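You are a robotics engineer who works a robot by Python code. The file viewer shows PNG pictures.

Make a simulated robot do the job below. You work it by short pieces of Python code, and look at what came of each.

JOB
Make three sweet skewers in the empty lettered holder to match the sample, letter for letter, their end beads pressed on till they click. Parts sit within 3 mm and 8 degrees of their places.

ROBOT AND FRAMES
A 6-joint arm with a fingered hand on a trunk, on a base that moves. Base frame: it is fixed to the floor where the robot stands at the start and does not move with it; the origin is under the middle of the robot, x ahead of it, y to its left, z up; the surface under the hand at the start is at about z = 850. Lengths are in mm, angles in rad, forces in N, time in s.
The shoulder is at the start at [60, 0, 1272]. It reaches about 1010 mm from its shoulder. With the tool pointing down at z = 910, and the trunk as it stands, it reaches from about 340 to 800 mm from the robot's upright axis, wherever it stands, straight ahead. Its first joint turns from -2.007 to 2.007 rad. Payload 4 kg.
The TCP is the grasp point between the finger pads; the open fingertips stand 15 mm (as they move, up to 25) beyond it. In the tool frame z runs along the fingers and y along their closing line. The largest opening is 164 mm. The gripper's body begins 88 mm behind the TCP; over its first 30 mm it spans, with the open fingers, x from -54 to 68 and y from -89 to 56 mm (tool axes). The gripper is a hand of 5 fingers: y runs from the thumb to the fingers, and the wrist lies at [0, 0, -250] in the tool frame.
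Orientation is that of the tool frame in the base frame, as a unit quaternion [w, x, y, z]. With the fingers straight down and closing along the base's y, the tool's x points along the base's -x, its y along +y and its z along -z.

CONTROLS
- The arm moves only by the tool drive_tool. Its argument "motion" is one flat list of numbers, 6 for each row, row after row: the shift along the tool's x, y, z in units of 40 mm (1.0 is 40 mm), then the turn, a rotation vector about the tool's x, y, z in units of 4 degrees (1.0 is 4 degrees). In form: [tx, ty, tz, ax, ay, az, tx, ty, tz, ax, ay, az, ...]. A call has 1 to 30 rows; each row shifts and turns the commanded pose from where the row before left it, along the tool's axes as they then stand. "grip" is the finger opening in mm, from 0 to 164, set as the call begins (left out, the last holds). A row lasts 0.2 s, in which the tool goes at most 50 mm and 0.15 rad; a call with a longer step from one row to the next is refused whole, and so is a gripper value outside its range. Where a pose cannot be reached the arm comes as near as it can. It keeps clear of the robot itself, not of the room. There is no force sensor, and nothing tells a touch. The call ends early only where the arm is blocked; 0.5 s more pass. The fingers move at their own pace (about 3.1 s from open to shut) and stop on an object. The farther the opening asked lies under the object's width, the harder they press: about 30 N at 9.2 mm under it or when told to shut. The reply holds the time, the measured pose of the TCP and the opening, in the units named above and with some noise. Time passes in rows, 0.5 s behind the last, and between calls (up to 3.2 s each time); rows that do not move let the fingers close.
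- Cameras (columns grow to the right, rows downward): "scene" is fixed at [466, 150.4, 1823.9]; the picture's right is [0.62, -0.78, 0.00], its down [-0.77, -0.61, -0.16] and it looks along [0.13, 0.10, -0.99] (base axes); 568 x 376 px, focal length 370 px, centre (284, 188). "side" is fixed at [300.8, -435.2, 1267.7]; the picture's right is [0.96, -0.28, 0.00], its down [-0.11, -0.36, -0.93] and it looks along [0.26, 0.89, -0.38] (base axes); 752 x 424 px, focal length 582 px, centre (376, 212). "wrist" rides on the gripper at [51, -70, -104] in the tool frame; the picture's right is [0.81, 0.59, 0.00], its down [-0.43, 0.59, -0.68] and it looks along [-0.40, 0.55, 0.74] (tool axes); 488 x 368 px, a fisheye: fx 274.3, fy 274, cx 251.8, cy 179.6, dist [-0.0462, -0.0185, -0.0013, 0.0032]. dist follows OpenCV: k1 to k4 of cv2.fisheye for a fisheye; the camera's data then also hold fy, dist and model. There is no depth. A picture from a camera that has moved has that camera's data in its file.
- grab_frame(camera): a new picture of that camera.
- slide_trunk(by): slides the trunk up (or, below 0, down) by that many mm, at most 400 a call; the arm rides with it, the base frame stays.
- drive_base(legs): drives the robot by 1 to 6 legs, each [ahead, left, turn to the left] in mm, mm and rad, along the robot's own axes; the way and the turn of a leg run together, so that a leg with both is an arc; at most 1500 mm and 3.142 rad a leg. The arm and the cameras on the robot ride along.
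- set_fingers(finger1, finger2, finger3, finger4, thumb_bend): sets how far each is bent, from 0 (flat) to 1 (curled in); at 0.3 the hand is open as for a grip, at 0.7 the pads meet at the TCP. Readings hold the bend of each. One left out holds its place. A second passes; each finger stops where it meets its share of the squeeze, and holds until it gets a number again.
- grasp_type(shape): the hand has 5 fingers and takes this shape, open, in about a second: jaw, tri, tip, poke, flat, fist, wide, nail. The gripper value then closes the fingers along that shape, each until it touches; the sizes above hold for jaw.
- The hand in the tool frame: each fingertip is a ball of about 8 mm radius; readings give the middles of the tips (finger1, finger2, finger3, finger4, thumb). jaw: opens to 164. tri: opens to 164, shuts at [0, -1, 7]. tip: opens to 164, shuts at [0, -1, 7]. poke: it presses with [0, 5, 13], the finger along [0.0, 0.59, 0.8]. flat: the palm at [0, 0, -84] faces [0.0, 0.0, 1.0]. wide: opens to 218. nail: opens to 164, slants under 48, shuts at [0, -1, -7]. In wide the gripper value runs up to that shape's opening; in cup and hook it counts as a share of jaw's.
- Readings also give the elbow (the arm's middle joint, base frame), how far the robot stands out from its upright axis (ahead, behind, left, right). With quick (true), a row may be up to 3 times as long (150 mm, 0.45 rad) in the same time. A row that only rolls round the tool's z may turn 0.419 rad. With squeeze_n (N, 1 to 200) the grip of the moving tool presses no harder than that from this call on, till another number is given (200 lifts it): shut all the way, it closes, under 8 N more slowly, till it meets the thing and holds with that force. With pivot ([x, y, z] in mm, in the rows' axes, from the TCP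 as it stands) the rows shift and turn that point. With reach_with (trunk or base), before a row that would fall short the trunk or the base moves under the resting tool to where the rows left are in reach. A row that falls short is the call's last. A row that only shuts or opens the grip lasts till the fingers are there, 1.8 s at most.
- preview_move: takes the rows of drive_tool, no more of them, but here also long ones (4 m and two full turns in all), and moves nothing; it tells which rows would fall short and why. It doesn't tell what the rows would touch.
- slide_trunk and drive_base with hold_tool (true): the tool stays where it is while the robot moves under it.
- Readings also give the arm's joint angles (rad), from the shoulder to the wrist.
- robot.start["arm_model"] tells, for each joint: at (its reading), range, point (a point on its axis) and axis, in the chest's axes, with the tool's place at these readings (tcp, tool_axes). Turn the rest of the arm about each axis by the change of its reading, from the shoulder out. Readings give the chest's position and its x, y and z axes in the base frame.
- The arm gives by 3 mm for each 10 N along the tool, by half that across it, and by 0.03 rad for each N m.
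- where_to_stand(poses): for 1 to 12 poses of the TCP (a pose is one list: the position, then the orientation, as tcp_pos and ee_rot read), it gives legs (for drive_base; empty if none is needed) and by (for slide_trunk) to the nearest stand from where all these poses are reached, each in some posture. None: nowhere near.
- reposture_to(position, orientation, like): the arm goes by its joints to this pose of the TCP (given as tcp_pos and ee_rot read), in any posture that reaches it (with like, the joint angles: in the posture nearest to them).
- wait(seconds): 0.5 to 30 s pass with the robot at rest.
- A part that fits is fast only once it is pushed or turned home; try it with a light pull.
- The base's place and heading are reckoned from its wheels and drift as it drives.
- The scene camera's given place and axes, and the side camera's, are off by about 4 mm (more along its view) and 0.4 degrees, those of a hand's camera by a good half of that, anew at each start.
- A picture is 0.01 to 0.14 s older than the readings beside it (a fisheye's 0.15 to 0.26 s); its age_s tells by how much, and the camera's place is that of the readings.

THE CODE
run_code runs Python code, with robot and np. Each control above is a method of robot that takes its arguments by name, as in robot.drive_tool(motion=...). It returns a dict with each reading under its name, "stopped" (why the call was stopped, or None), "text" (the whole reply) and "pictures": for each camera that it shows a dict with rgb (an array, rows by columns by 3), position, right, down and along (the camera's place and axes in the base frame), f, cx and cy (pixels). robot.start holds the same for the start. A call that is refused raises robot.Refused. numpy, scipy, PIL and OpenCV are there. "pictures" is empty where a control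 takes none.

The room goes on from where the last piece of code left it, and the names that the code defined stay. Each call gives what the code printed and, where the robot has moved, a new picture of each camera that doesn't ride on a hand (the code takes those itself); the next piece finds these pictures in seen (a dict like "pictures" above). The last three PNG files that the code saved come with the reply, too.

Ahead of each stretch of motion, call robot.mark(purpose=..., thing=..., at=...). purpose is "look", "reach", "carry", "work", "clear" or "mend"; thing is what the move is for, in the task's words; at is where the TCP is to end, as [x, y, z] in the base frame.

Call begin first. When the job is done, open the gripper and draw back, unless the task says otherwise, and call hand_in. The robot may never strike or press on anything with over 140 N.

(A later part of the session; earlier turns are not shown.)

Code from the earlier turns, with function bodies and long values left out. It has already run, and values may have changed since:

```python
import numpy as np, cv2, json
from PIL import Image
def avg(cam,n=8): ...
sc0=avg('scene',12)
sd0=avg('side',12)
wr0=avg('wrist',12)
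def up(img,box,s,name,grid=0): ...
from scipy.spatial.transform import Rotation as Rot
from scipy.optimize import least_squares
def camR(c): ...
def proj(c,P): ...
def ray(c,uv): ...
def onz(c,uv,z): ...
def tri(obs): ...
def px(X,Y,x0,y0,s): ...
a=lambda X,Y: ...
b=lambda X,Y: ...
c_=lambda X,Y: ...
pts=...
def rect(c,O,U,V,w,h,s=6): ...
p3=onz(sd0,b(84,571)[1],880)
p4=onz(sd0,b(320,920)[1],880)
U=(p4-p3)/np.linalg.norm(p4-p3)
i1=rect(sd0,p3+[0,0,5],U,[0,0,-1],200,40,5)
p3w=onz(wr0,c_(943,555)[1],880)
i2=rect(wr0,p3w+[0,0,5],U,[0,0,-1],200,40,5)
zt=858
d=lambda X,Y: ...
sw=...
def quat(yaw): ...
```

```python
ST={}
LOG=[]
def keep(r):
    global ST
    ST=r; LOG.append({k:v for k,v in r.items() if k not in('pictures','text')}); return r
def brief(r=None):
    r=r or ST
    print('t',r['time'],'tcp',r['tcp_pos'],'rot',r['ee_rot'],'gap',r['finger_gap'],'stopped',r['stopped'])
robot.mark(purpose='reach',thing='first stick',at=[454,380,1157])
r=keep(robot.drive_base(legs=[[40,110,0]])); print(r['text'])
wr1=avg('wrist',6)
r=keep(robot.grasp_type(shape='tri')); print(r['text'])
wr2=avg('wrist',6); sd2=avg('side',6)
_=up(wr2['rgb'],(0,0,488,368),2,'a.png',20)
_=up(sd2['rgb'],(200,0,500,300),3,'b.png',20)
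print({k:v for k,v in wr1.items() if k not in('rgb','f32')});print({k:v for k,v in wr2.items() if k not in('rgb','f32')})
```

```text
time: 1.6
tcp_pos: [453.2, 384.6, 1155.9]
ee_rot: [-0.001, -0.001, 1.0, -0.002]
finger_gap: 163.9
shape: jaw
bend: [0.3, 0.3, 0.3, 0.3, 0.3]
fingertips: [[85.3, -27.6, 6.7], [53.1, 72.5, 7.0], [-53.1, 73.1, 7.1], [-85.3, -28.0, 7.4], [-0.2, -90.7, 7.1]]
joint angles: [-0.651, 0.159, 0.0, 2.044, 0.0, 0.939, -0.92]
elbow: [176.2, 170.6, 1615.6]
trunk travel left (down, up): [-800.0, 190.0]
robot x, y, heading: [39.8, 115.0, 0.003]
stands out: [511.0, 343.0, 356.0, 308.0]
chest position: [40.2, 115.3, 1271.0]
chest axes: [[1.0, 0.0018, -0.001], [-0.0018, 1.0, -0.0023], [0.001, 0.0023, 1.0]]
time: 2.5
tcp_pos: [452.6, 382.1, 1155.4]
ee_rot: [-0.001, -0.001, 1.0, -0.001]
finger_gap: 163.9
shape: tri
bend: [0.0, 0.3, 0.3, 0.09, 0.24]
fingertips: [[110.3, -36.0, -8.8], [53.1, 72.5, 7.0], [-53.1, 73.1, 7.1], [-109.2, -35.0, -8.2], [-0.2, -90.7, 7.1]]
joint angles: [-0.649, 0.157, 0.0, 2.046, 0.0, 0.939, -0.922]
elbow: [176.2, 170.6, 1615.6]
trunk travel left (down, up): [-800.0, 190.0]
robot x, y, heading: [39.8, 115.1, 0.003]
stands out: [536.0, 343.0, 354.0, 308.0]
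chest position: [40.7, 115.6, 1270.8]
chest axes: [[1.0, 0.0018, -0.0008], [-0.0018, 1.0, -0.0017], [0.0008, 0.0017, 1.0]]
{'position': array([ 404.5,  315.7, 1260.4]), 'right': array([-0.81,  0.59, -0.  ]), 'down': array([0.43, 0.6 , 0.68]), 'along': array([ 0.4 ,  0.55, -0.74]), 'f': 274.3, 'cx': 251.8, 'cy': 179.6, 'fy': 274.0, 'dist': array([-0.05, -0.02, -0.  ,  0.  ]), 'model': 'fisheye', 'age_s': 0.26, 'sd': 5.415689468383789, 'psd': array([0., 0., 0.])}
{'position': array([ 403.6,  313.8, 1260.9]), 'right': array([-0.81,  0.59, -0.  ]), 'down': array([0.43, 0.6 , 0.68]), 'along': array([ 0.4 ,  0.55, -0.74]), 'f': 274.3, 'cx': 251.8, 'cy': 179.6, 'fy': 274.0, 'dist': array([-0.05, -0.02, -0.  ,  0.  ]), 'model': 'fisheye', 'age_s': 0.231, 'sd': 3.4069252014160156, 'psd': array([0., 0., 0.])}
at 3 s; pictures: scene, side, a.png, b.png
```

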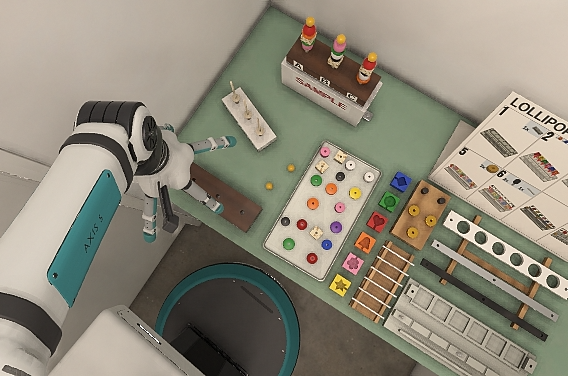

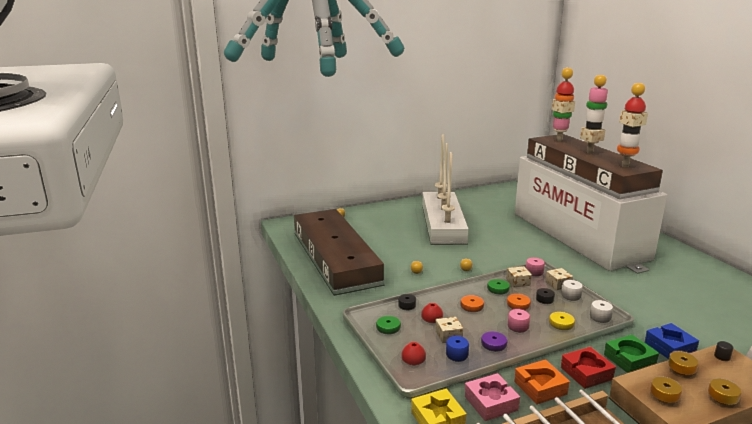

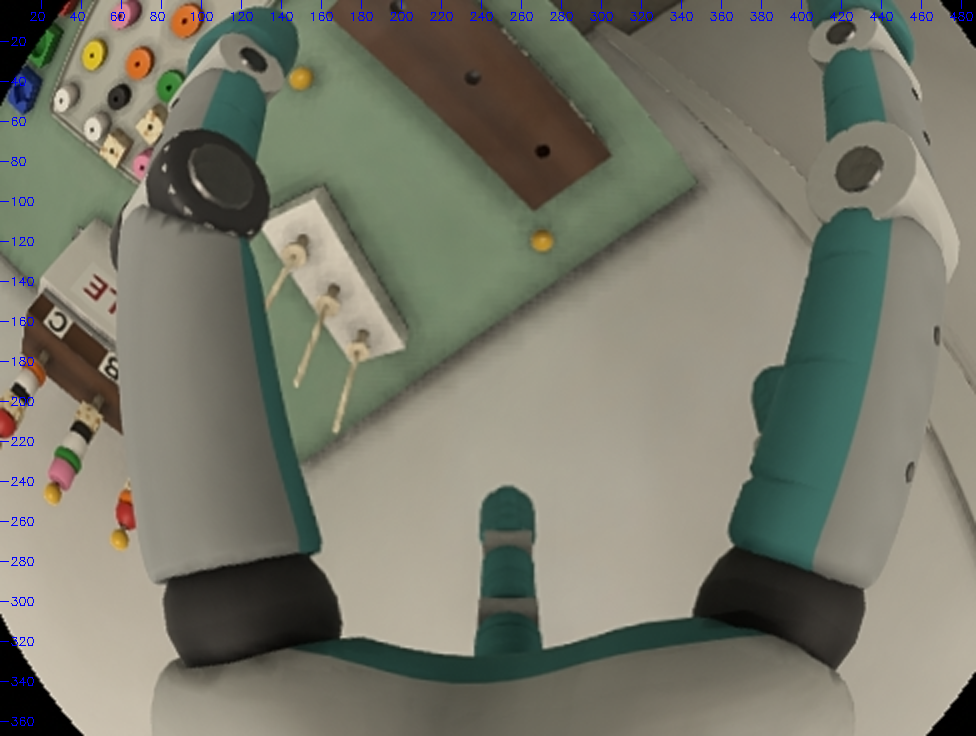

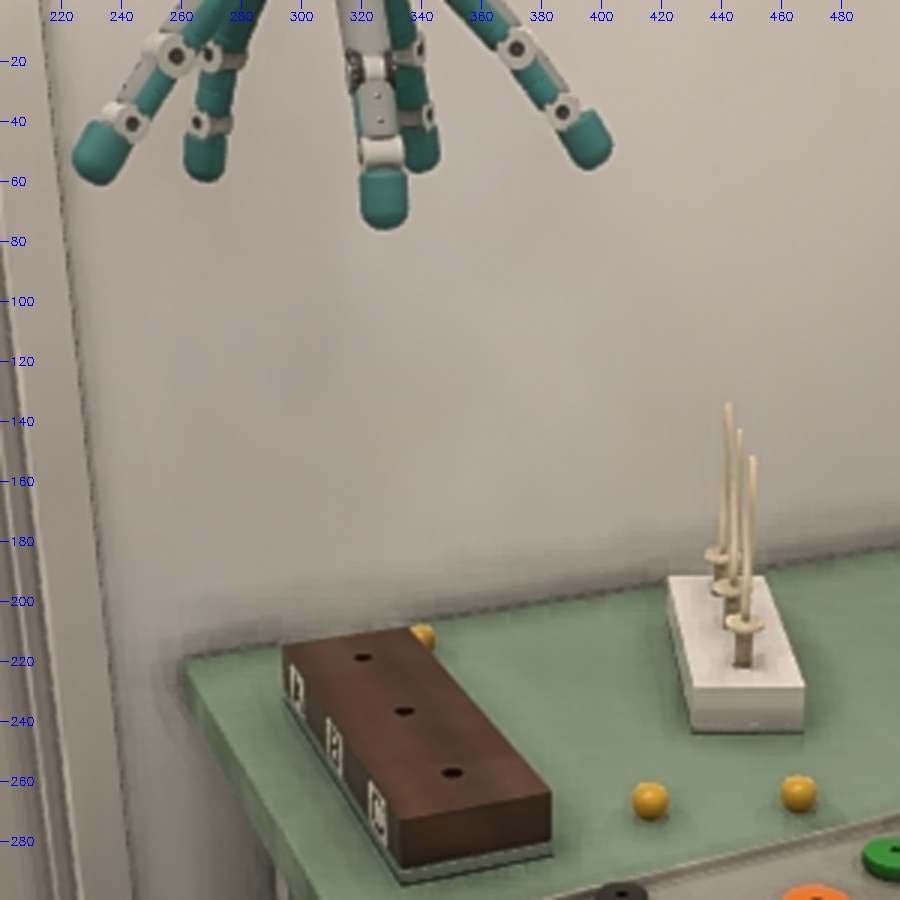

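```python
R0=Rot.from_quat([0,1,0,0])
def Ry(yaw): return Rot.from_euler('z',yaw,degrees=True)*R0
def q2R(q): return Rot.from_quat([q[1],q[2],q[3],q[0]])
CMD={'p':np.array([452.7,382.6,1155.5]),'R':Ry(0)}
def plan(wps,v=40.,acc=14.,wmax=7.5,blend=25.,vend=None):
    """wps: list of (pos,Rot). smooth path, rows of <=v mm, eased in and out"""
    P=[CMD['p']]+[np.array(w[0],float) for w in wps]; Rs=[CMD['R']]+[w[1] for w in wps]
    rv=[np.degrees((R*CMD['R'].inv()).as_rotvec()) for R in Rs]
    k=v/wmax
    X=np.array([np.r_[p,r*k] for p,r in zip(P,rv)])
    pts=[X[0]]
    for i in range(1,len(X)-1):
        d0=X[i]-X[i-1]; d1=X[i+1]-X[i]; l0=np.linalg.norm(d0); l1=np.linalg.norm(d1)
        bl=blend[i-1] if hasattr(blend,'__len__') else blend
        b0=min(bl,l0*(0.5 if i>1 else 0.9)); b1=min(bl,l1*(0.5 if i<len(X)-2 else 0.9))
        A=X[i]-d0/l0*b0; B=X[i]+d1/l1*b1
        for t in np.linspace(0,1,15): pts.append((1-t)**2*A+2*t*(1-t)*X[i]+t*t*B)
    pts.append(X[-1]); pts=np.array(pts)
    dd=np.diff(pts,axis=0); ds=np.maximum(np.linalg.norm(dd[:,:3],axis=1),np.linalg.norm(dd[:,3:],axis=1))+1e-9
    s=np.r_[0,np.cumsum(ds)]; L=s[-1]
    for n in range(1,200):
        i=np.arange(n); st=np.minimum(v,np.minimum((i+.6)*acc,(n-i-.4)*acc))
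        if st.sum()>=L: break
    ss=np.cumsum(st*L/st.sum())
    Y=np.stack([np.interp(ss,s,pts[:,j]) for j in range(6)],1)
    return [(y[:3],Rot.from_rotvec(np.radians(y[3:]/k))*CMD['R']) for y in Y]
def rows_of(poses):
    p,R=CMD['p'],CMD['R']; rows=[]
    for q,Q in poses:
        rows+=list(R.inv().apply(q-p)/40)+list(np.degrees((R.inv()*Q).as_rotvec())/4); p,R=q,Q
    return [float(round(x,5)) for x in rows]
def run(poses,**kw):
    r=keep(robot.drive_tool(motion=rows_of(poses),**kw))
    CMD['p']=np.array(poses[-1][0],float); CMD['R']=poses[-1][1]
    e=np.array(r['tcp_pos'])-CMD['p']; er=np.degrees((q2R(r['ee_rot'])*CMD['R'].inv()).as_rotvec())
    print('rows',len(poses),'t',r['time'],'tcp',r['tcp_pos'],'err',e,'rot err',er,'gap',r['finger_gap'],'stopped',r['stopped'])
    return r
def go(wps,v=40.,acc=14.,blend=25.,**kw): return run(plan(wps,v,acc,blend=blend),**kw)
def hold(n=1,**kw): return run([(CMD['p'],CMD['R'])]*n,**kw)
def prev(wps,**kw): return robot.preview_move(motion=rows_of(plan(wps,**kw)))['text']
wp=[([655,384,1075],Ry(-16)),([662,384,1035],Ry(-16))]
print(prev(wp))
robot.mark(purpose='reach',thing='first stick',at=[662,384,1035])
r=go(wp,grip=30,blend=35); print(r['text']); print(r['pictures'].keys())
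wr3=avg('wrist',6); sd3=avg('side',6)
_=up(wr3['rgb'],(0,0,488,368),2,'a.png',20)
_=up(sd3['rgb'],(340,0,560,260),4,'b.png',20)
```

```text
every row is in reach
fingertips at the last pose, as now bent (base frame): [[545.0, 380.0, 1045.0], [631.0, 469.0, 1028.0], [732.0, 440.0, 1028.0], [757.0, 320.0, 1043.0], [637.0, 297.0, 1029.0]]
rows 9 t 5.6 tcp [660.0, 381.6, 1037.4] err [-2.  -2.4  2.4] rot err [-0.18  0.37  0.26] gap 31.8 stopped None
time: 5.6
tcp_pos: [660.0, 381.6, 1037.4]
ee_rot: [-0.003, 0.137, 0.991, -0.002]
finger_gap: 31.8
shape: tri
bend: [0.08, 0.68, 0.68, 0.0, 0.62]
fingertips: [[109.2, -36.6, -6.5], [9.0, 12.2, 3.6], [-9.3, 12.0, 2.9], [-110.4, -36.1, -8.1], [0.4, -18.0, 3.1]]
joint angles: [-0.443, 0.766, 0.0, 1.447, 0.0, 0.934, -0.85]
elbow: [345.9, 229.8, 1499.2]
joints allow a turn about the tool's z of: [3.84, -2.094]
trunk travel left (down, up): [-800.0, 190.0]
robot x, y, heading: [39.8, 115.0, 0.003]
stands out: [731.0, 343.0, 330.0, 308.0]
chest position: [42.1, 115.9, 1272.3]
chest axes: [[1.0, 0.0018, -0.0018], [-0.0018, 1.0, -0.0019], [0.0018, 0.0019, 1.0]]
dict_keys([])
at 6 s; pictures: scene, side, a.png, b.png
```

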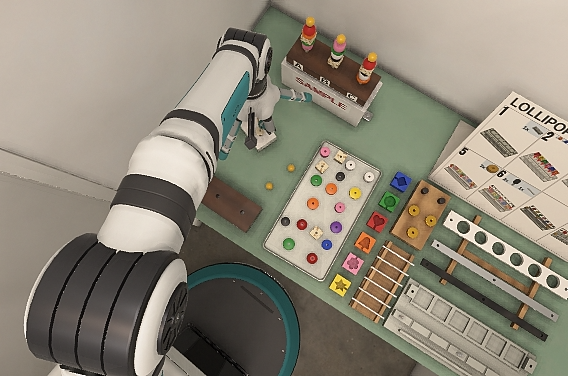

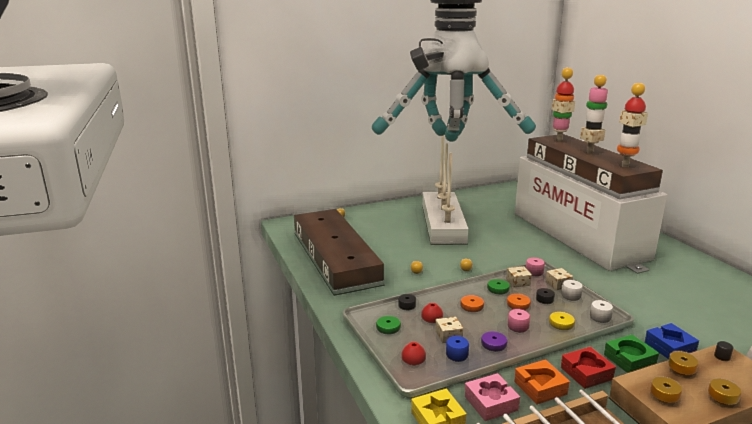

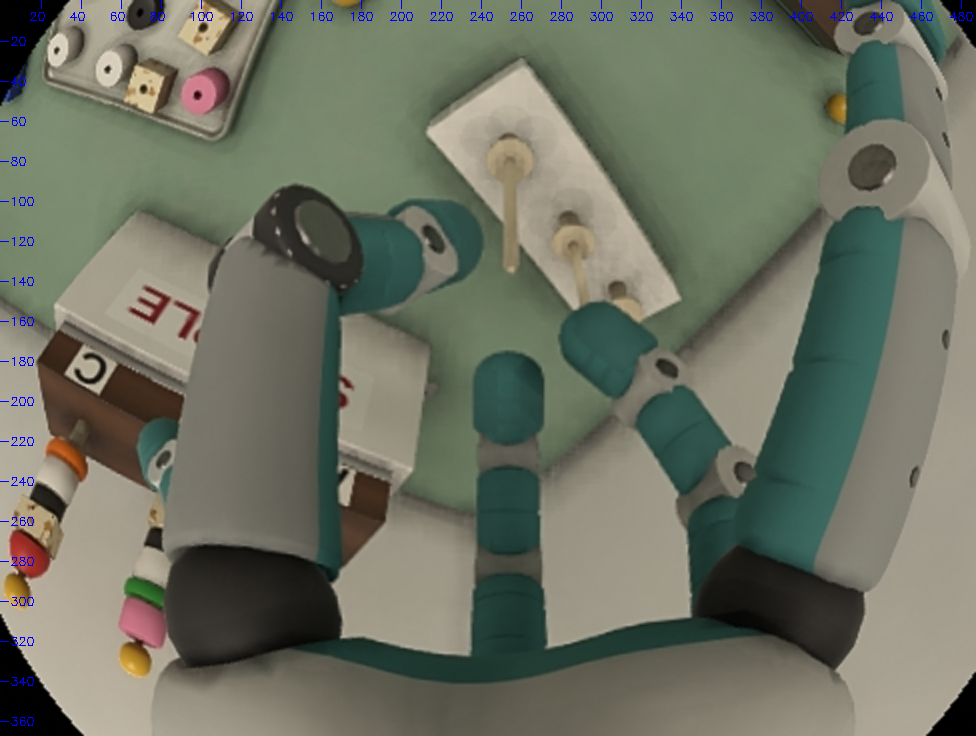

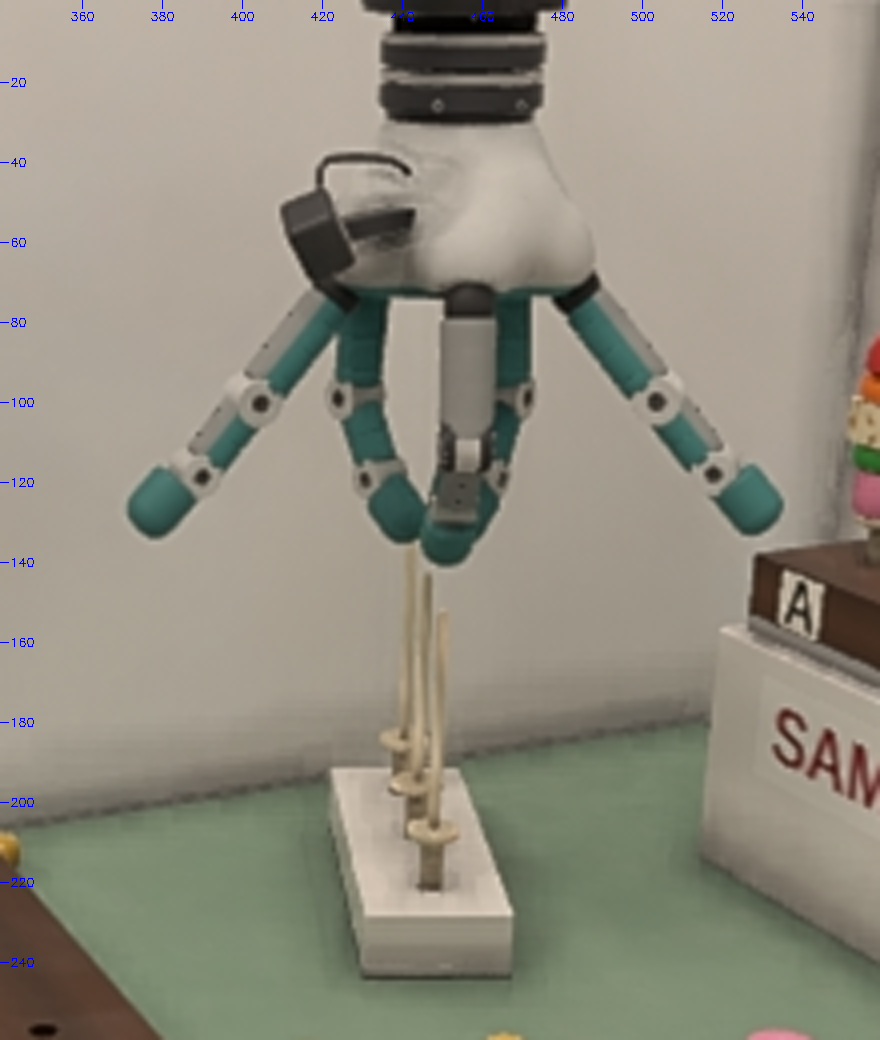

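```python
np.set_printoptions(precision=3)
# nominal camera in tool frame
for w,r in [(wr0,robot.start),(wr1,LOG[0]),(wr2,LOG[1]),(wr3,LOG[2])]:
    R=q2R(r['ee_rot']); print(R.inv().apply(w['position']-np.array(r['tcp_pos'])), R.inv().apply(camR(w)).ravel())
w=robot.grab_frame(camera='wrist')['pictures']['wrist']; print(w['position'],wr3['position'],w['along'],wr3['along'])
R=q2R(ST['ee_rot']); tips=R.apply(ST['fingertips'])+ST['tcp_pos']
print(proj(wr3,tips)); print(proj(sd3,tips))
im=up(wr3['rgb'],(170,20,360,230),5,None,10)
for u,v in proj(wr3,tips): cv2.circle(im,(int((u-170+.5)*5),int((v-20+.5)*5)),int(5*274*8/135),(255,0,0),1)
Image.fromarray(im).save('a.png')
```

```text
[  50.5    -69.308 -103.762] [ 0.809  0.587 -0.002 -0.433  0.594 -0.678 -0.397  0.55   0.735]
[  49.047  -69.22  -104.126] [ 0.809  0.588  0.001 -0.431  0.594 -0.679 -0.4    0.548  0.734]
[  49.347  -68.412 -105.265] [ 0.808  0.589  0.001 -0.433  0.595 -0.678 -0.399  0.547  0.736]
[  48.648  -69.117 -103.71 ] [ 0.809  0.588  0.003 -0.431  0.595 -0.678 -0.401  0.547  0.735]
[ 595.1  328.6 1141.7] [ 595.1  328.6 1141.7] [ 0.529  0.415 -0.74 ] [ 0.529  0.415 -0.74 ]
[[426.992  -6.369]
 [283.299 165.424]
 [254.    181.469]
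 [ 85.871 215.196]
 [233.196 134.028]]
[[379.537 134.919]
 [442.478 133.519]
 [454.102 133.144]
 [526.363 134.128]
 [450.426 138.148]]
at 6 s; pictures: a.png
```

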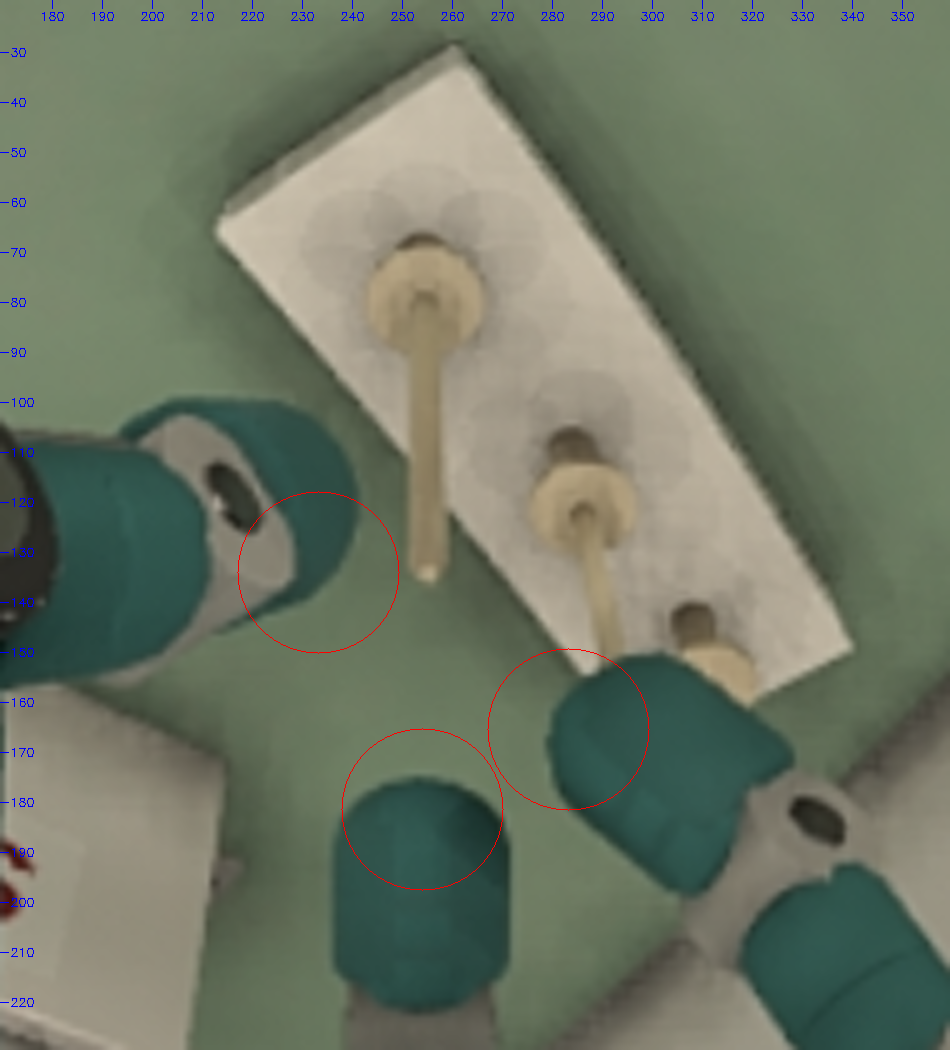

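```python
print(np.abs(w['rgb'].astype(float)-wr3['f32']).mean(), w['age_s'])
r=keep(robot.wait(seconds=0.5)); print(r['text'])
wr4=avg('wrist',6); sd4=avg('side',6)
print(wr4['position'],wr4['along'])
R=q2R(ST['ee_rot']); tips=R.apply(ST['fingertips'])+ST['tcp_pos']
im=up(wr4['rgb'],(170,20,360,230),5,None,10)
for u,v in proj(wr4,tips): cv2.circle(im,(int((u-170+.5)*5),int((v-20+.5)*5)),int(5*274*8/135),(255,0,0),1)
Image.fromarray(im).save('a.png')
im=up(sd4['rgb'],(360,60,550,250),5,None,10)
for u,v in proj(sd4,tips): cv2.circle(im,(int((u-360+.5)*5),int((v-60+.5)*5)),int(5*582*8/900),(255,0,0),1)
Image.fromarray(im).save('b.png')
```

```text
3.9330338235126034 0.262
time: 6.1
tcp_pos: [660.0, 381.7, 1037.3]
ee_rot: [-0.003, 0.137, 0.991, -0.002]
finger_gap: 29.4
shape: tri
bend: [0.0, 0.63, 0.63, 0.0, 0.63]
fingertips: [[111.3, -36.0, -8.9], [14.1, 18.1, 6.4], [-13.9, 18.2, 6.4], [-110.4, -36.1, -8.1], [-0.7, -22.8, 7.0]]
joint angles: [-0.443, 0.766, 0.0, 1.445, 0.0, 0.934, -0.85]
elbow: [345.9, 229.8, 1499.2]
trunk travel left (down, up): [-800.0, 190.0]
robot x, y, heading: [39.8, 115.0, 0.003]
stands out: [732.0, 343.0, 333.0, 308.0]
chest position: [42.2, 116.0, 1272.3]
chest axes: [[1.0, 0.0018, -0.0018], [-0.0018, 1.0, -0.0019], [0.0018, 0.0019, 1.0]]
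[ 595.2  328.6 1141.6] [ 0.529  0.415 -0.74 ]
at 6 s; pictures: scene, side, a.png, b.png
```

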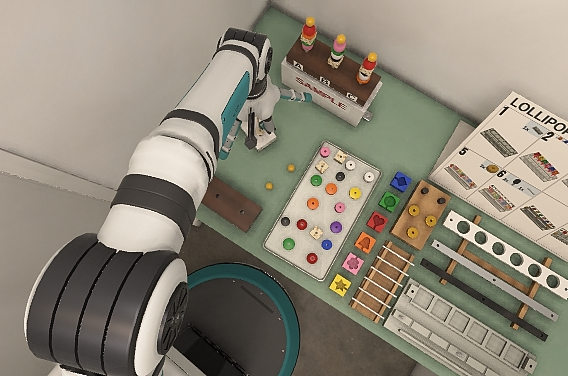

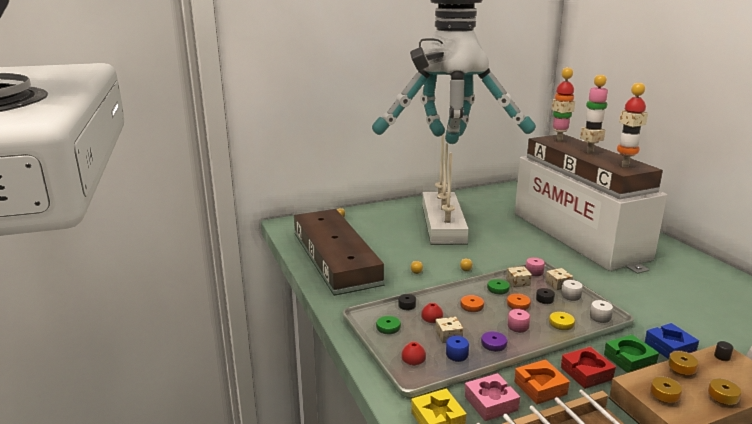

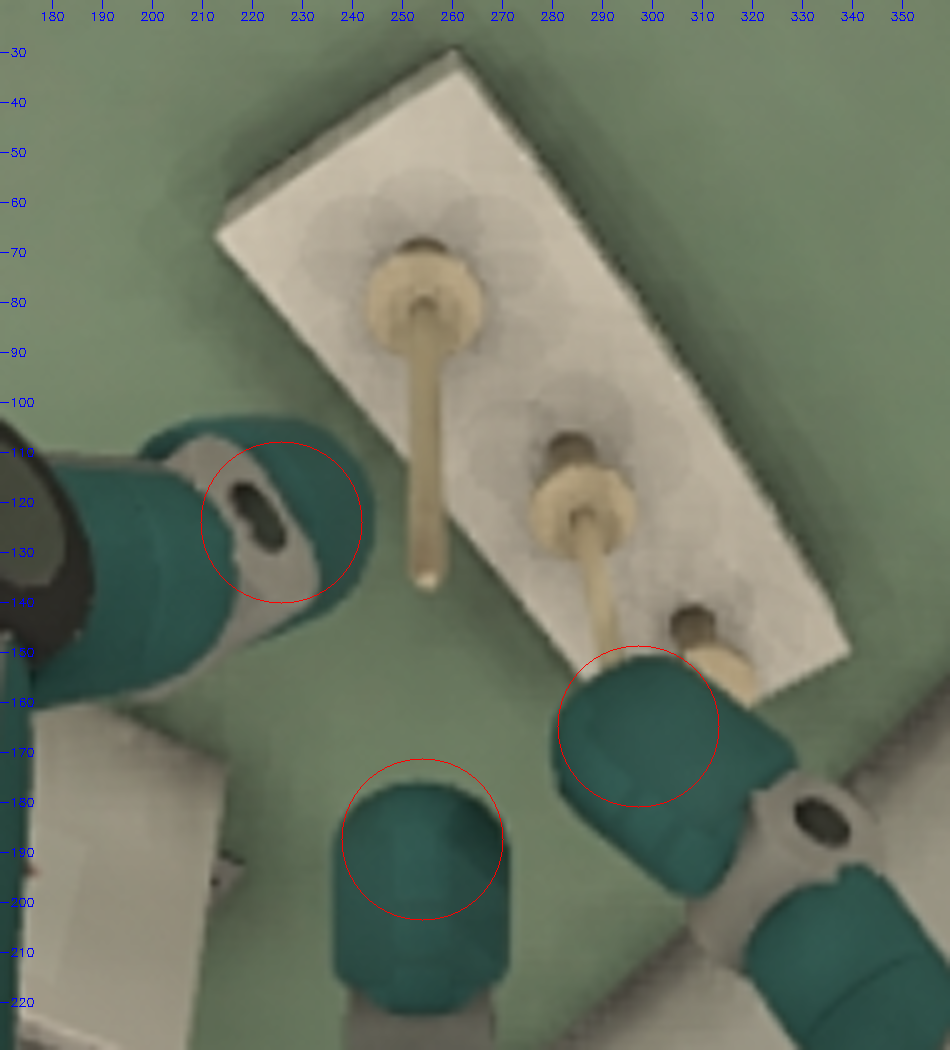

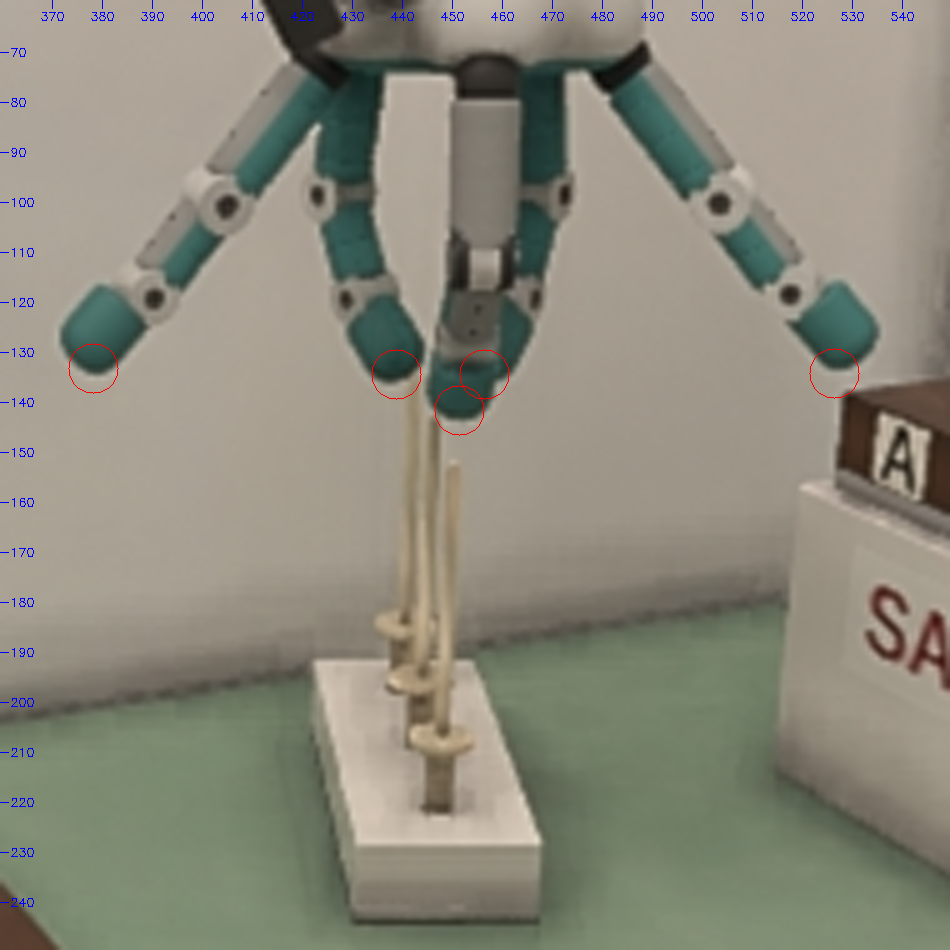

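```python
from scipy.ndimage import map_coordinates, gaussian_filter1d
def samp(c,uv):
    im=c.get('f32'); 
    if im is None: im=c['rgb'].astype(np.float32)
    m=uv.reshape(-1,2).astype(np.float32)
    out=np.stack([map_coordinates(im[...,k],[m[:,1],m[:,0]],order=1,mode='nearest') for k in range(3)],-1)
    return out.reshape(uv.shape[:-1]+(3,))
def edges(c,uv,nrm,w=3.,thr=6.,chan=None):
    t=np.arange(-w-1,w+1.01,0.25)
    pr=samp(c,uv[:,None,:]+t[None,:,None]*nrm[:,None,:])
    if chan is not None:
        g=gaussian_filter1d(chan(pr),2,axis=1,order=1)*4; g=np.maximum(g,0)
    else:
        g=np.linalg.norm(gaussian_filter1d(pr,2,axis=1,order=1)*4,axis=-1)
    gi=g[:,4:-4]; k=gi.argmax(1)+4; off=np.zeros(len(uv)); ok=np.zeros(len(uv),bool)
    for i in range(len(uv)):
        j=k[i]; m=g[i,j]
        if m<thr or j==4 or j==len(t)-5: continue
        lo=j;hi=j
        while lo>0 and g[i,lo-1]>.5*m and g[i,lo-1]<=g[i,lo]*1.02: lo-=1
        while hi<len(t)-1 and g[i,hi+1]>.5*m and g[i,hi+1]<=g[i,hi]*1.02: hi+=1
        ww=g[i,lo:hi+1]-.5*m; off[i]=(ww*t[lo:hi+1]).sum()/ww.sum(); ok[i]=True
    H,W=c['rgb'].shape[:2]; ok&=(uv[:,0]>2)&(uv[:,0]<W-3)&(uv[:,1]>2)&(uv[:,1]<H-3)
    return uv+off[:,None]*nrm,ok
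def fitmodel(c,fn,p0,ws=(3,2,1.5),prior=None,chan=None,thr=6.,fs=0.3):
    """fn(p)->(P,P2): 3d contour points and points just outside of them"""
    p=np.array(p0,float)
    for w in ws:
        P,Po,Pt=fn(p); uv=proj(c,P); tg=proj(c,Pt)-uv; n=np.stack([tg[:,1],-tg[:,0]],1); n/=np.linalg.norm(n,axis=1)[:,None]+1e-12
        n*=np.where(((proj(c,Po)-uv)*n).sum(1)<0,-1,1)[:,None]
        q,ok=edges(c,uv,n,w,thr,chan)
        def res(x):
            r=((proj(c,fn(x)[0])-q)*n).sum(1)[ok]
            return r if prior is None else np.r_[r,0.3*(x-np.array(p0))/np.array(prior)]
        if ok.sum()<len(p)+2: return None,None
        s=least_squares(res,p,loss='soft_l1',f_scale=fs); s=least_squares(res,s.x,loss='cauchy',f_scale=fs); p=s.x
    r=res(p)[:ok.sum()]
    return p,dict(q=q[ok],n=int((abs(r)<.5).sum()),N=len(uv),med=float(np.median(abs(r))),uv=proj(c,fn(p)[0]))
def circ(z,a0=0,a1=360,N=40):
    A=np.radians(np.linspace(a0,a1,N,endpoint=False)); E=np.stack([np.cos(A),np.sin(A),0*A],1); T=np.stack([-np.sin(A),np.cos(A),0*A],1)
    def fn(p):
        P=np.array([p[0],p[1],z])+p[2]*E; return P,P+.1*E,P+.1*T
    return fn
def sph(c,z,N=40):
    A=np.radians(np.linspace(0,360,N,endpoint=False))
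    def fn(p):
        C=np.array([p[0],p[1],z]); d=C-c['position']; d/=np.linalg.norm(d); e1=np.cross(d,[0.3,0.1,1]); e1/=np.linalg.norm(e1); e2=np.cross(d,e1)
        E=np.cos(A)[:,None]*e1+np.sin(A)[:,None]*e2; T=np.cross(d,E); P=C+p[2]*E; return P,P+.1*E,P+.1*T
    return fn
def quad(z,N=14,sides=(0,1,2,3),m=.06):
    def fn(p):
        C=np.c_[p.reshape(4,2),np.full(4,z)]; M=C.mean(0); o=[[],[],[]]
        for i in sides:
            A,B=C[i],C[(i+1)%4]; t=np.linspace(m,1-m,N)[:,None]; P=A+t*(B-A); o[0].append(P); o[1].append(P+.01*((A+B)/2-M)); o[2].append(P+.01*(B-A))
        return [np.vstack(x) for x in o]
    return fn
def show(c,box,s,infos,name=None,pts=None):
    im=up(c['rgb'],box,s,None,10 if s>3 else 20)
    for I in infos:
        if I is None: continue
        for u,v in I['q']: cv2.circle(im,(int((u-box[0]+.5)*s),int((v-box[1]+.5)*s)),1,(0,255,255),-1)
        for u,v in I['uv']: cv2.circle(im,(int((u-box[0]+.5)*s),int((v-box[1]+.5)*s)),1,(255,0,0),-1)
    if pts is not None:
        for u,v in np.reshape(pts,(-1,2)): cv2.drawMarker(im,(int((u-box[0]+.5)*s),int((v-box[1]+.5)*s)),(255,0,255),cv2.MARKER_CROSS,9,1)
    if name: Image.fromarray(im).save(name)
    return im
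PT={k:tri(o)[0] for k,o in {**pts,**sw}.items()}
PT['wc4']=PT['wc2']+PT['wc3']-PT['wc1']
VW={'sc':sc0,'sd':sd0,'w0':wr0,'w2':wr2,'w4':wr4}
def ov(c,name,box=None,s=2):
    H,W=c['rgb'].shape[:2]; box=box or (0,0,W,H)
    return show(c,box,s,[],name,pts=proj(c,np.array(list(PT.values()))))
_=ov(wr2,'a.png',(10,0,330,230),4); _=ov(wr4,'b.png',(10,0,350,180),4)
```

```text
at 6 s; pictures: a.png, b.png
```

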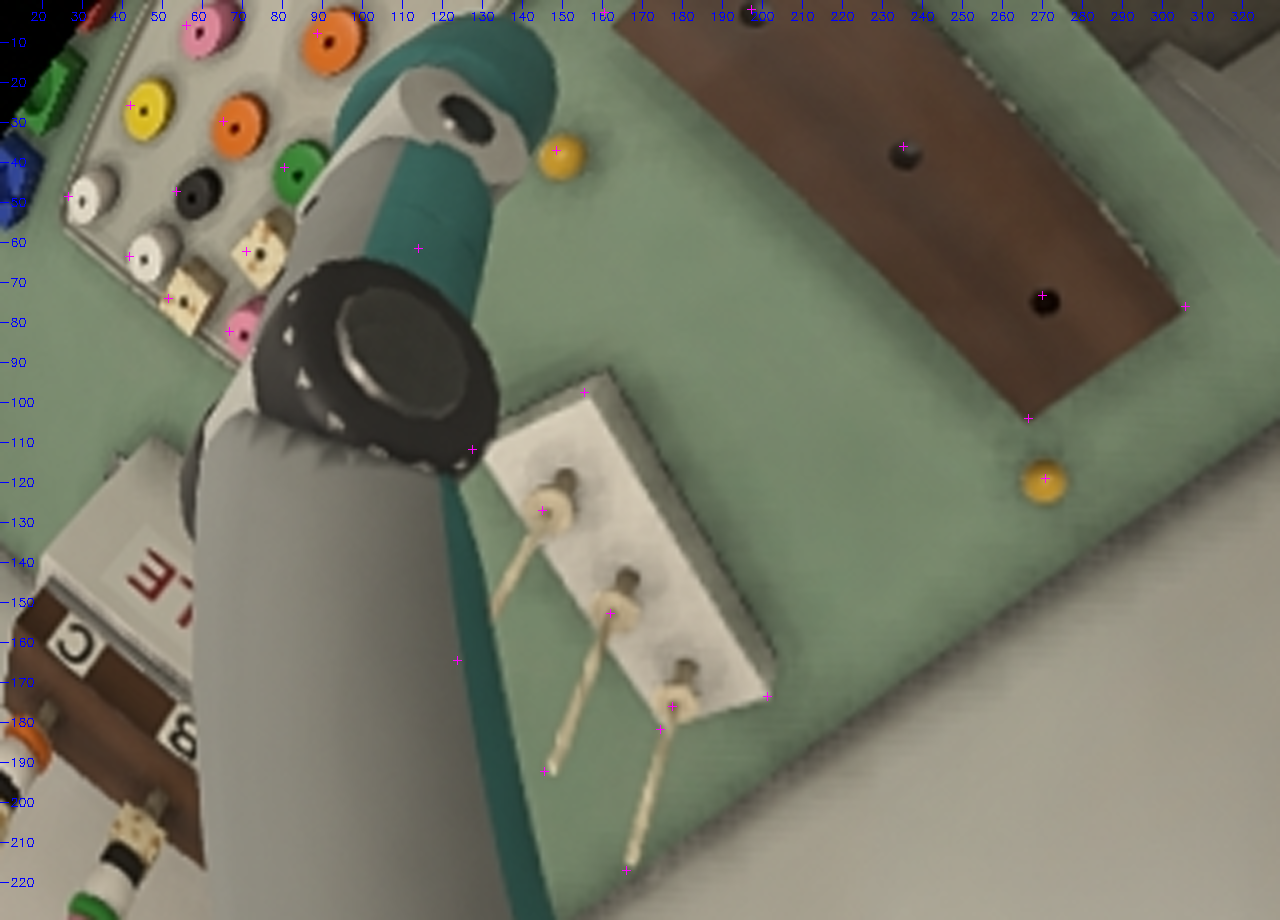

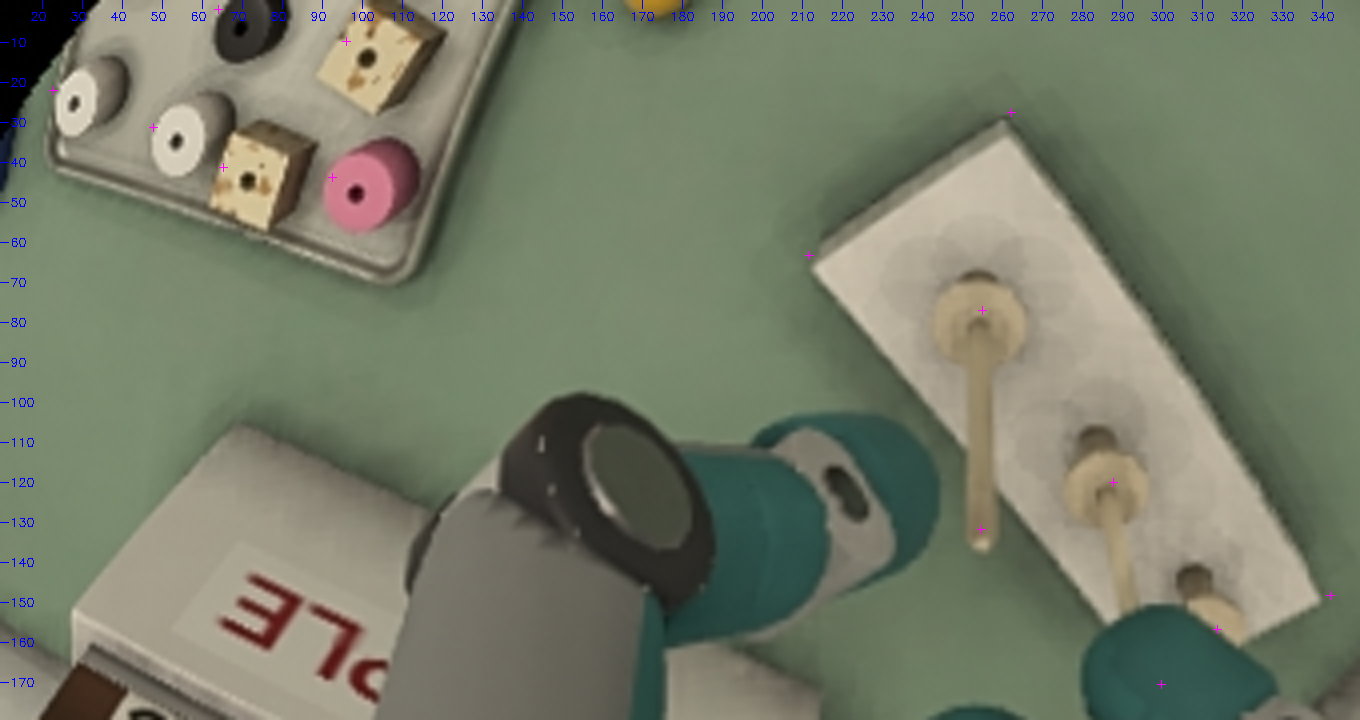

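```python
def blob(c,uv,r=3.,it=3):
    im=c['f32'] if 'f32' in c else c['rgb'].astype(float); g=im.max(2); u,v=uv
    for _ in range(it):
        yy,xx=np.mgrid[int(v-r-3):int(v+r+4),int(u-r-3):int(u+r+4)]; ok=(yy>=0)&(xx>=0)&(yy<g.shape[0])&(xx<g.shape[1]); yy=yy[ok];xx=xx[ok]
        d=np.hypot(xx-u,yy-v); G=g[yy,xx]; bg=np.median(G[(d>r-.7)&(d<r+.7)]); mn=G[d<r].min()
        w=np.clip(bg-.25*(bg-mn)-G,0,.6*(bg-mn))*(d<r)
        if w.sum()<=0: return np.array(uv,float)
        u,v=(w*xx).sum()/w.sum(),(w*yy).sum()/w.sum()
    return np.array([u,v])
OBS=[]  # (view, point, uv, sigma)
nm={id(sc0):'sc',id(sd0):'sd',id(wr0):'w0'}
for k,o in {**pts,**sw}.items():
    for c,uv in o:
        v=nm[id(c)]; s=.4
        if k in sw: 
            u2=blob(c,uv,2.2 if v=='sc' else 2.6)
            if np.linalg.norm(u2-uv)<.7: uv=u2; s=.25
        if k=='bead3' and v=='sd': s=1
        if k.startswith('tip'): s=.7
        if k=='holeB' and v=='sc': s=.6
        OBS.append((v,k,np.array(uv),s))
e=lambda X,Y:np.array(px(X,Y,10,0,4))
for k,p in dict(pink2=(200,32),or2=(328,42),yellow=(143,110),or1=(234,128),green1=(297,175),black1=(191,197),white2=(82,201),white1=(144,259),nou1=(260,254),nou2=(183,301),pink1=(244,335)).items():
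    OBS.append(('w2',k,blob(wr2,e(*p),2.5),.25))
for k,p in dict(holeB=(905,156),holeA=(1045,302),bead1=(562,157),bead3=(1044,482),hc2=(1030,421),hc3=(1186,311),wc1=(589,396),wc3=(771,696),col1=(547,513),col2=(614,612),col3=(675,706),tip2=(552,772),tip3=(630,866)).items():
    OBS.append(('w2',k,e(*p),.4))
for k,p in dict(white2=(74,103),white1=(176,141),nou2=(248,181),pink1=(356,194),nou1=(367,58),black1=(240,29)).items():
    OBS.append(('w4',k,blob(wr4,e(*p),3.5),.25))
for k,p in dict(wc1=(1006,132),wc2=(810,269),wc3=(1322,603),col1=(980,322),col2=(1106,490),tip1=(982,543)).items():
    OBS.append(('w4',k,e(*p),.4))
f=lambda X,Y:np.array(px(X,Y,0,0,2))
for k,p in dict(green2=(327,21),black2=(323,92),blue=(211,17),yellow=(138,154),white2=(107,194)).items():
    OBS.append(('w0',k,blob(wr0,f(*p),2.8),.4))
def adj(c,d,local=True):
    """move camera by d=(dx,dy,dz, rx,ry,rz[deg]) in its own axes"""
    R=camR(c); q=dict(c); q['position']=c['position']+R.T@d[:3]; R2=Rot.from_rotvec(np.radians(d[3:6])).as_matrix().T@R
    q['right'],q['down'],q['along']=R2; return q
def BA(VW,OBS,PT,sp=.7,sr=.08,verbose=True):
    vs=list(VW); ks=sorted({o[1] for o in OBS}); ki={k:i for i,k in enumerate(ks)}
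    by={v:([ki[o[1]] for o in OBS if o[0]==v],np.array([o[2] for o in OBS if o[0]==v]),np.array([o[3] for o in OBS if o[0]==v])) for v in vs}
    def cams(x):
        out={}
        for i,v in enumerate(vs):
            c=VW[v]; d=x[6+6*i:12+6*i]
            if v[0]=='w': c=adj(c,x[:6])
            out[v]=adj(c,d)
        return out
    n0=6+6*len(vs)
    sig=[[2.3]*3+[.23]*3]+[[4,4,7,.4,.4,.4] if v[0]!='w' else ([2.5]*3+[.25]*3 if v=='w0' else [sp]*3+[sr]*3) for v in vs]; sig=np.array(sig).ravel()
    def res(x):
        C=cams(x); P=x[n0:].reshape(-1,3)
        r=np.concatenate([((proj(C[v],P[by[v][0]])-by[v][1])/by[v][2][:,None]).ravel() for v in vs])
        r=np.sign(r)*np.sqrt(2*(np.sqrt(1+r*r)-1)+1e-12)
        return np.r_[r,x[:n0]/sig]
    s=least_squares(res,np.r_[np.zeros(n0),np.array([PT[k] for k in ks]).ravel()],max_nfev=60)
    C=cams(s.x); P=dict(zip(ks,s.x[n0:].reshape(-1,3)))
    if verbose:
        print('mount',s.x[:6])
        for i,v in enumerate(vs):
            rr=proj(C[v],s.x[n0:].reshape(-1,3)[by[v][0]])-by[v][1]
            print(v,s.x[6+6*i:12+6*i],'rms',np.sqrt((rr**2).mean()).round(2),[(ks[j],rr[m].round(1).tolist()) for m,j in enumerate(by[v][0]) if abs(rr[m]).max()>.9])
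    return C,P,s.x[:6],{v:s.x[6+6*i:12+6*i] for i,v in enumerate(vs)}
CA,P1,MOUNT,DV=BA(VW,OBS,PT)
for k,v in P1.items(): print(k,v.round(1))
```

```text
mount [ 0.007  0.262 -1.494 -0.021 -0.109 -0.024]
sc [-1.12  -2.287  4.298  0.185  0.187 -0.191] rms 0.24 [('hc1', [-0.7, -1.0])]
sd [ 0.903  2.923  1.181 -0.181 -0.001  0.3  ] rms 0.13 []
w0 [-0.371 -0.597 -1.317 -0.118 -0.014  0.046] rms 0.16 []
w2 [ 0.018  0.168 -0.026 -0.01  -0.001 -0.04 ] rms 0.15 []
w4 [ 0.011 -0.097 -0.009  0.02  -0.011  0.032] rms 0.14 []
bead1 [575.5 284.5 859.1]
bead2 [648.9 270.  859.3]
bead3 [513.7 518.  862.2]
black1 [711.5 154.5 865.7]
black2 [528.5 193.7 866. ]
blue [547.7  74.4 873.5]
col1 [666.9 387.  904.3]
col2 [682.6 440.4 903.6]
col3 [698.  493.6 904.9]
green1 [664.  197.3 864.1]
green2 [489.  151.  863.9]
hc1 [516.5 260.5 885.5]
hc2 [497.4 480.5 885.4]
hc3 [423.8 474.  885.3]
hc4 [442.8 252.7 885.9]
holeA [464.1 442.4 885.9]
holeB [470.6 367.7 885.3]
holeC [476.9 292.5 885.4]
nou1 [700.9 207.7 871.7]
nou2 [752.3 185.1 871.1]
nou3 [554.2 113.3 871.8]
or1 [670.8 152.8 863.3]
or2 [609.9 166.6 863.9]
pink1 [737.8 225.6 873.6]
pink2 [644.3 105.8 873.3]
purple [598.5  81.6 863.6]
red1 [549.  155.3 874.2]
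red2 [497.5  82.3 873.9]
tip1 [667.2 387.1 998.6]
tip2 [683.1 440.2 998.6]
tip3 [698.5 493.3 998.9]
wc1 [629.8 366.2 879.1]
wc2 [688.1 350.2 878.7]
wc3 [677.2 530.1 879.1]
white1 [750.6 151.3 873.4]
white2 [755.2  94.5 873.4]
yellow [700.   96.9 863.2]
at 6 s; pictures: none, as the robot has not moved
```

```python
SC=CA['sc']; SD=CA['sd']
OFF=np.array([49.3,-69.0,-104.2])
Mn=np.mean([q2R(r['ee_rot']).inv().apply(camR(w)) for w,r in [(wr0,robot.start),(wr1,LOG[0]),(wr2,LOG[1]),(wr3,LOG[2]),(wr4,LOG[3])]],0)
U_,_,V_=np.linalg.svd(Mn); Mn=U_@V_   # rows: camera axes in tool frame
def toolpose(wraw):
    R=Rot.from_matrix(camR(wraw).T@Mn); return wraw['position']-R.apply(OFF),R
def W(n=5):
    raw=avg('wrist',n); c=adj(raw,MOUNT); c['raw']={k:v for k,v in raw.items()}; c['tp'],c['tR']=toolpose(raw); c['cmd']=dict(CMD); c['st']=LOG[-1]
    return c
def fixed(cam,n=6):
    raw=avg(cam,n); base=SD if cam=='side' else SC
    q=dict(base); q['rgb']=raw['rgb']; q['f32']=raw['f32']; return q
def rdeg(A,B): return np.degrees((A*B.inv()).as_rotvec())
tp,tR=toolpose(wr4); print(tp,rdeg(tR,CMD['R']))
E=tp-CMD['p']
tgt=np.array([667.0,387.0,945.])
Rc=Rot.from_rotvec(-np.radians(rdeg(tR,CMD['R'])*[1,1,0]))*CMD['R']
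robot.mark(purpose='reach',thing='first stick',at=tgt.tolist())
r=go([(tgt-E+[0,0,70],Rc),(tgt-E,Rc)],v=25,acc=8,blend=10)
w5=W(); s5=fixed('side'); print(w5['tp'],rdeg(w5['tR'],Ry(-16)))
_=show(w5,(150,30,360,260),4,[],'a.png',pts=proj(w5,np.array([P1['col1'],P1['tip1'],P1['wc1'],P1['wc2'],w5['tp']+w5['tR'].apply([0,0,7])])))
_=show(s5,(360,100,550,260),5,[],'b.png',pts=proj(s5,w5['tR'].apply(ST['fingertips'])+w5['tp']))
```

```text
[ 660.763  381.121 1036.756] [-0.275  0.339  0.248]
rows 7 t 7.8 tcp [668.7, 388.2, 944.2] err [ 0.463 -1.679  0.956] rot err [-0.163  0.323  0.258] gap 29.8 stopped None
[665.675 387.996 945.035] [ 0.137 -0.007  0.267]
at 8 s; pictures: scene, side, a.png, b.png
```

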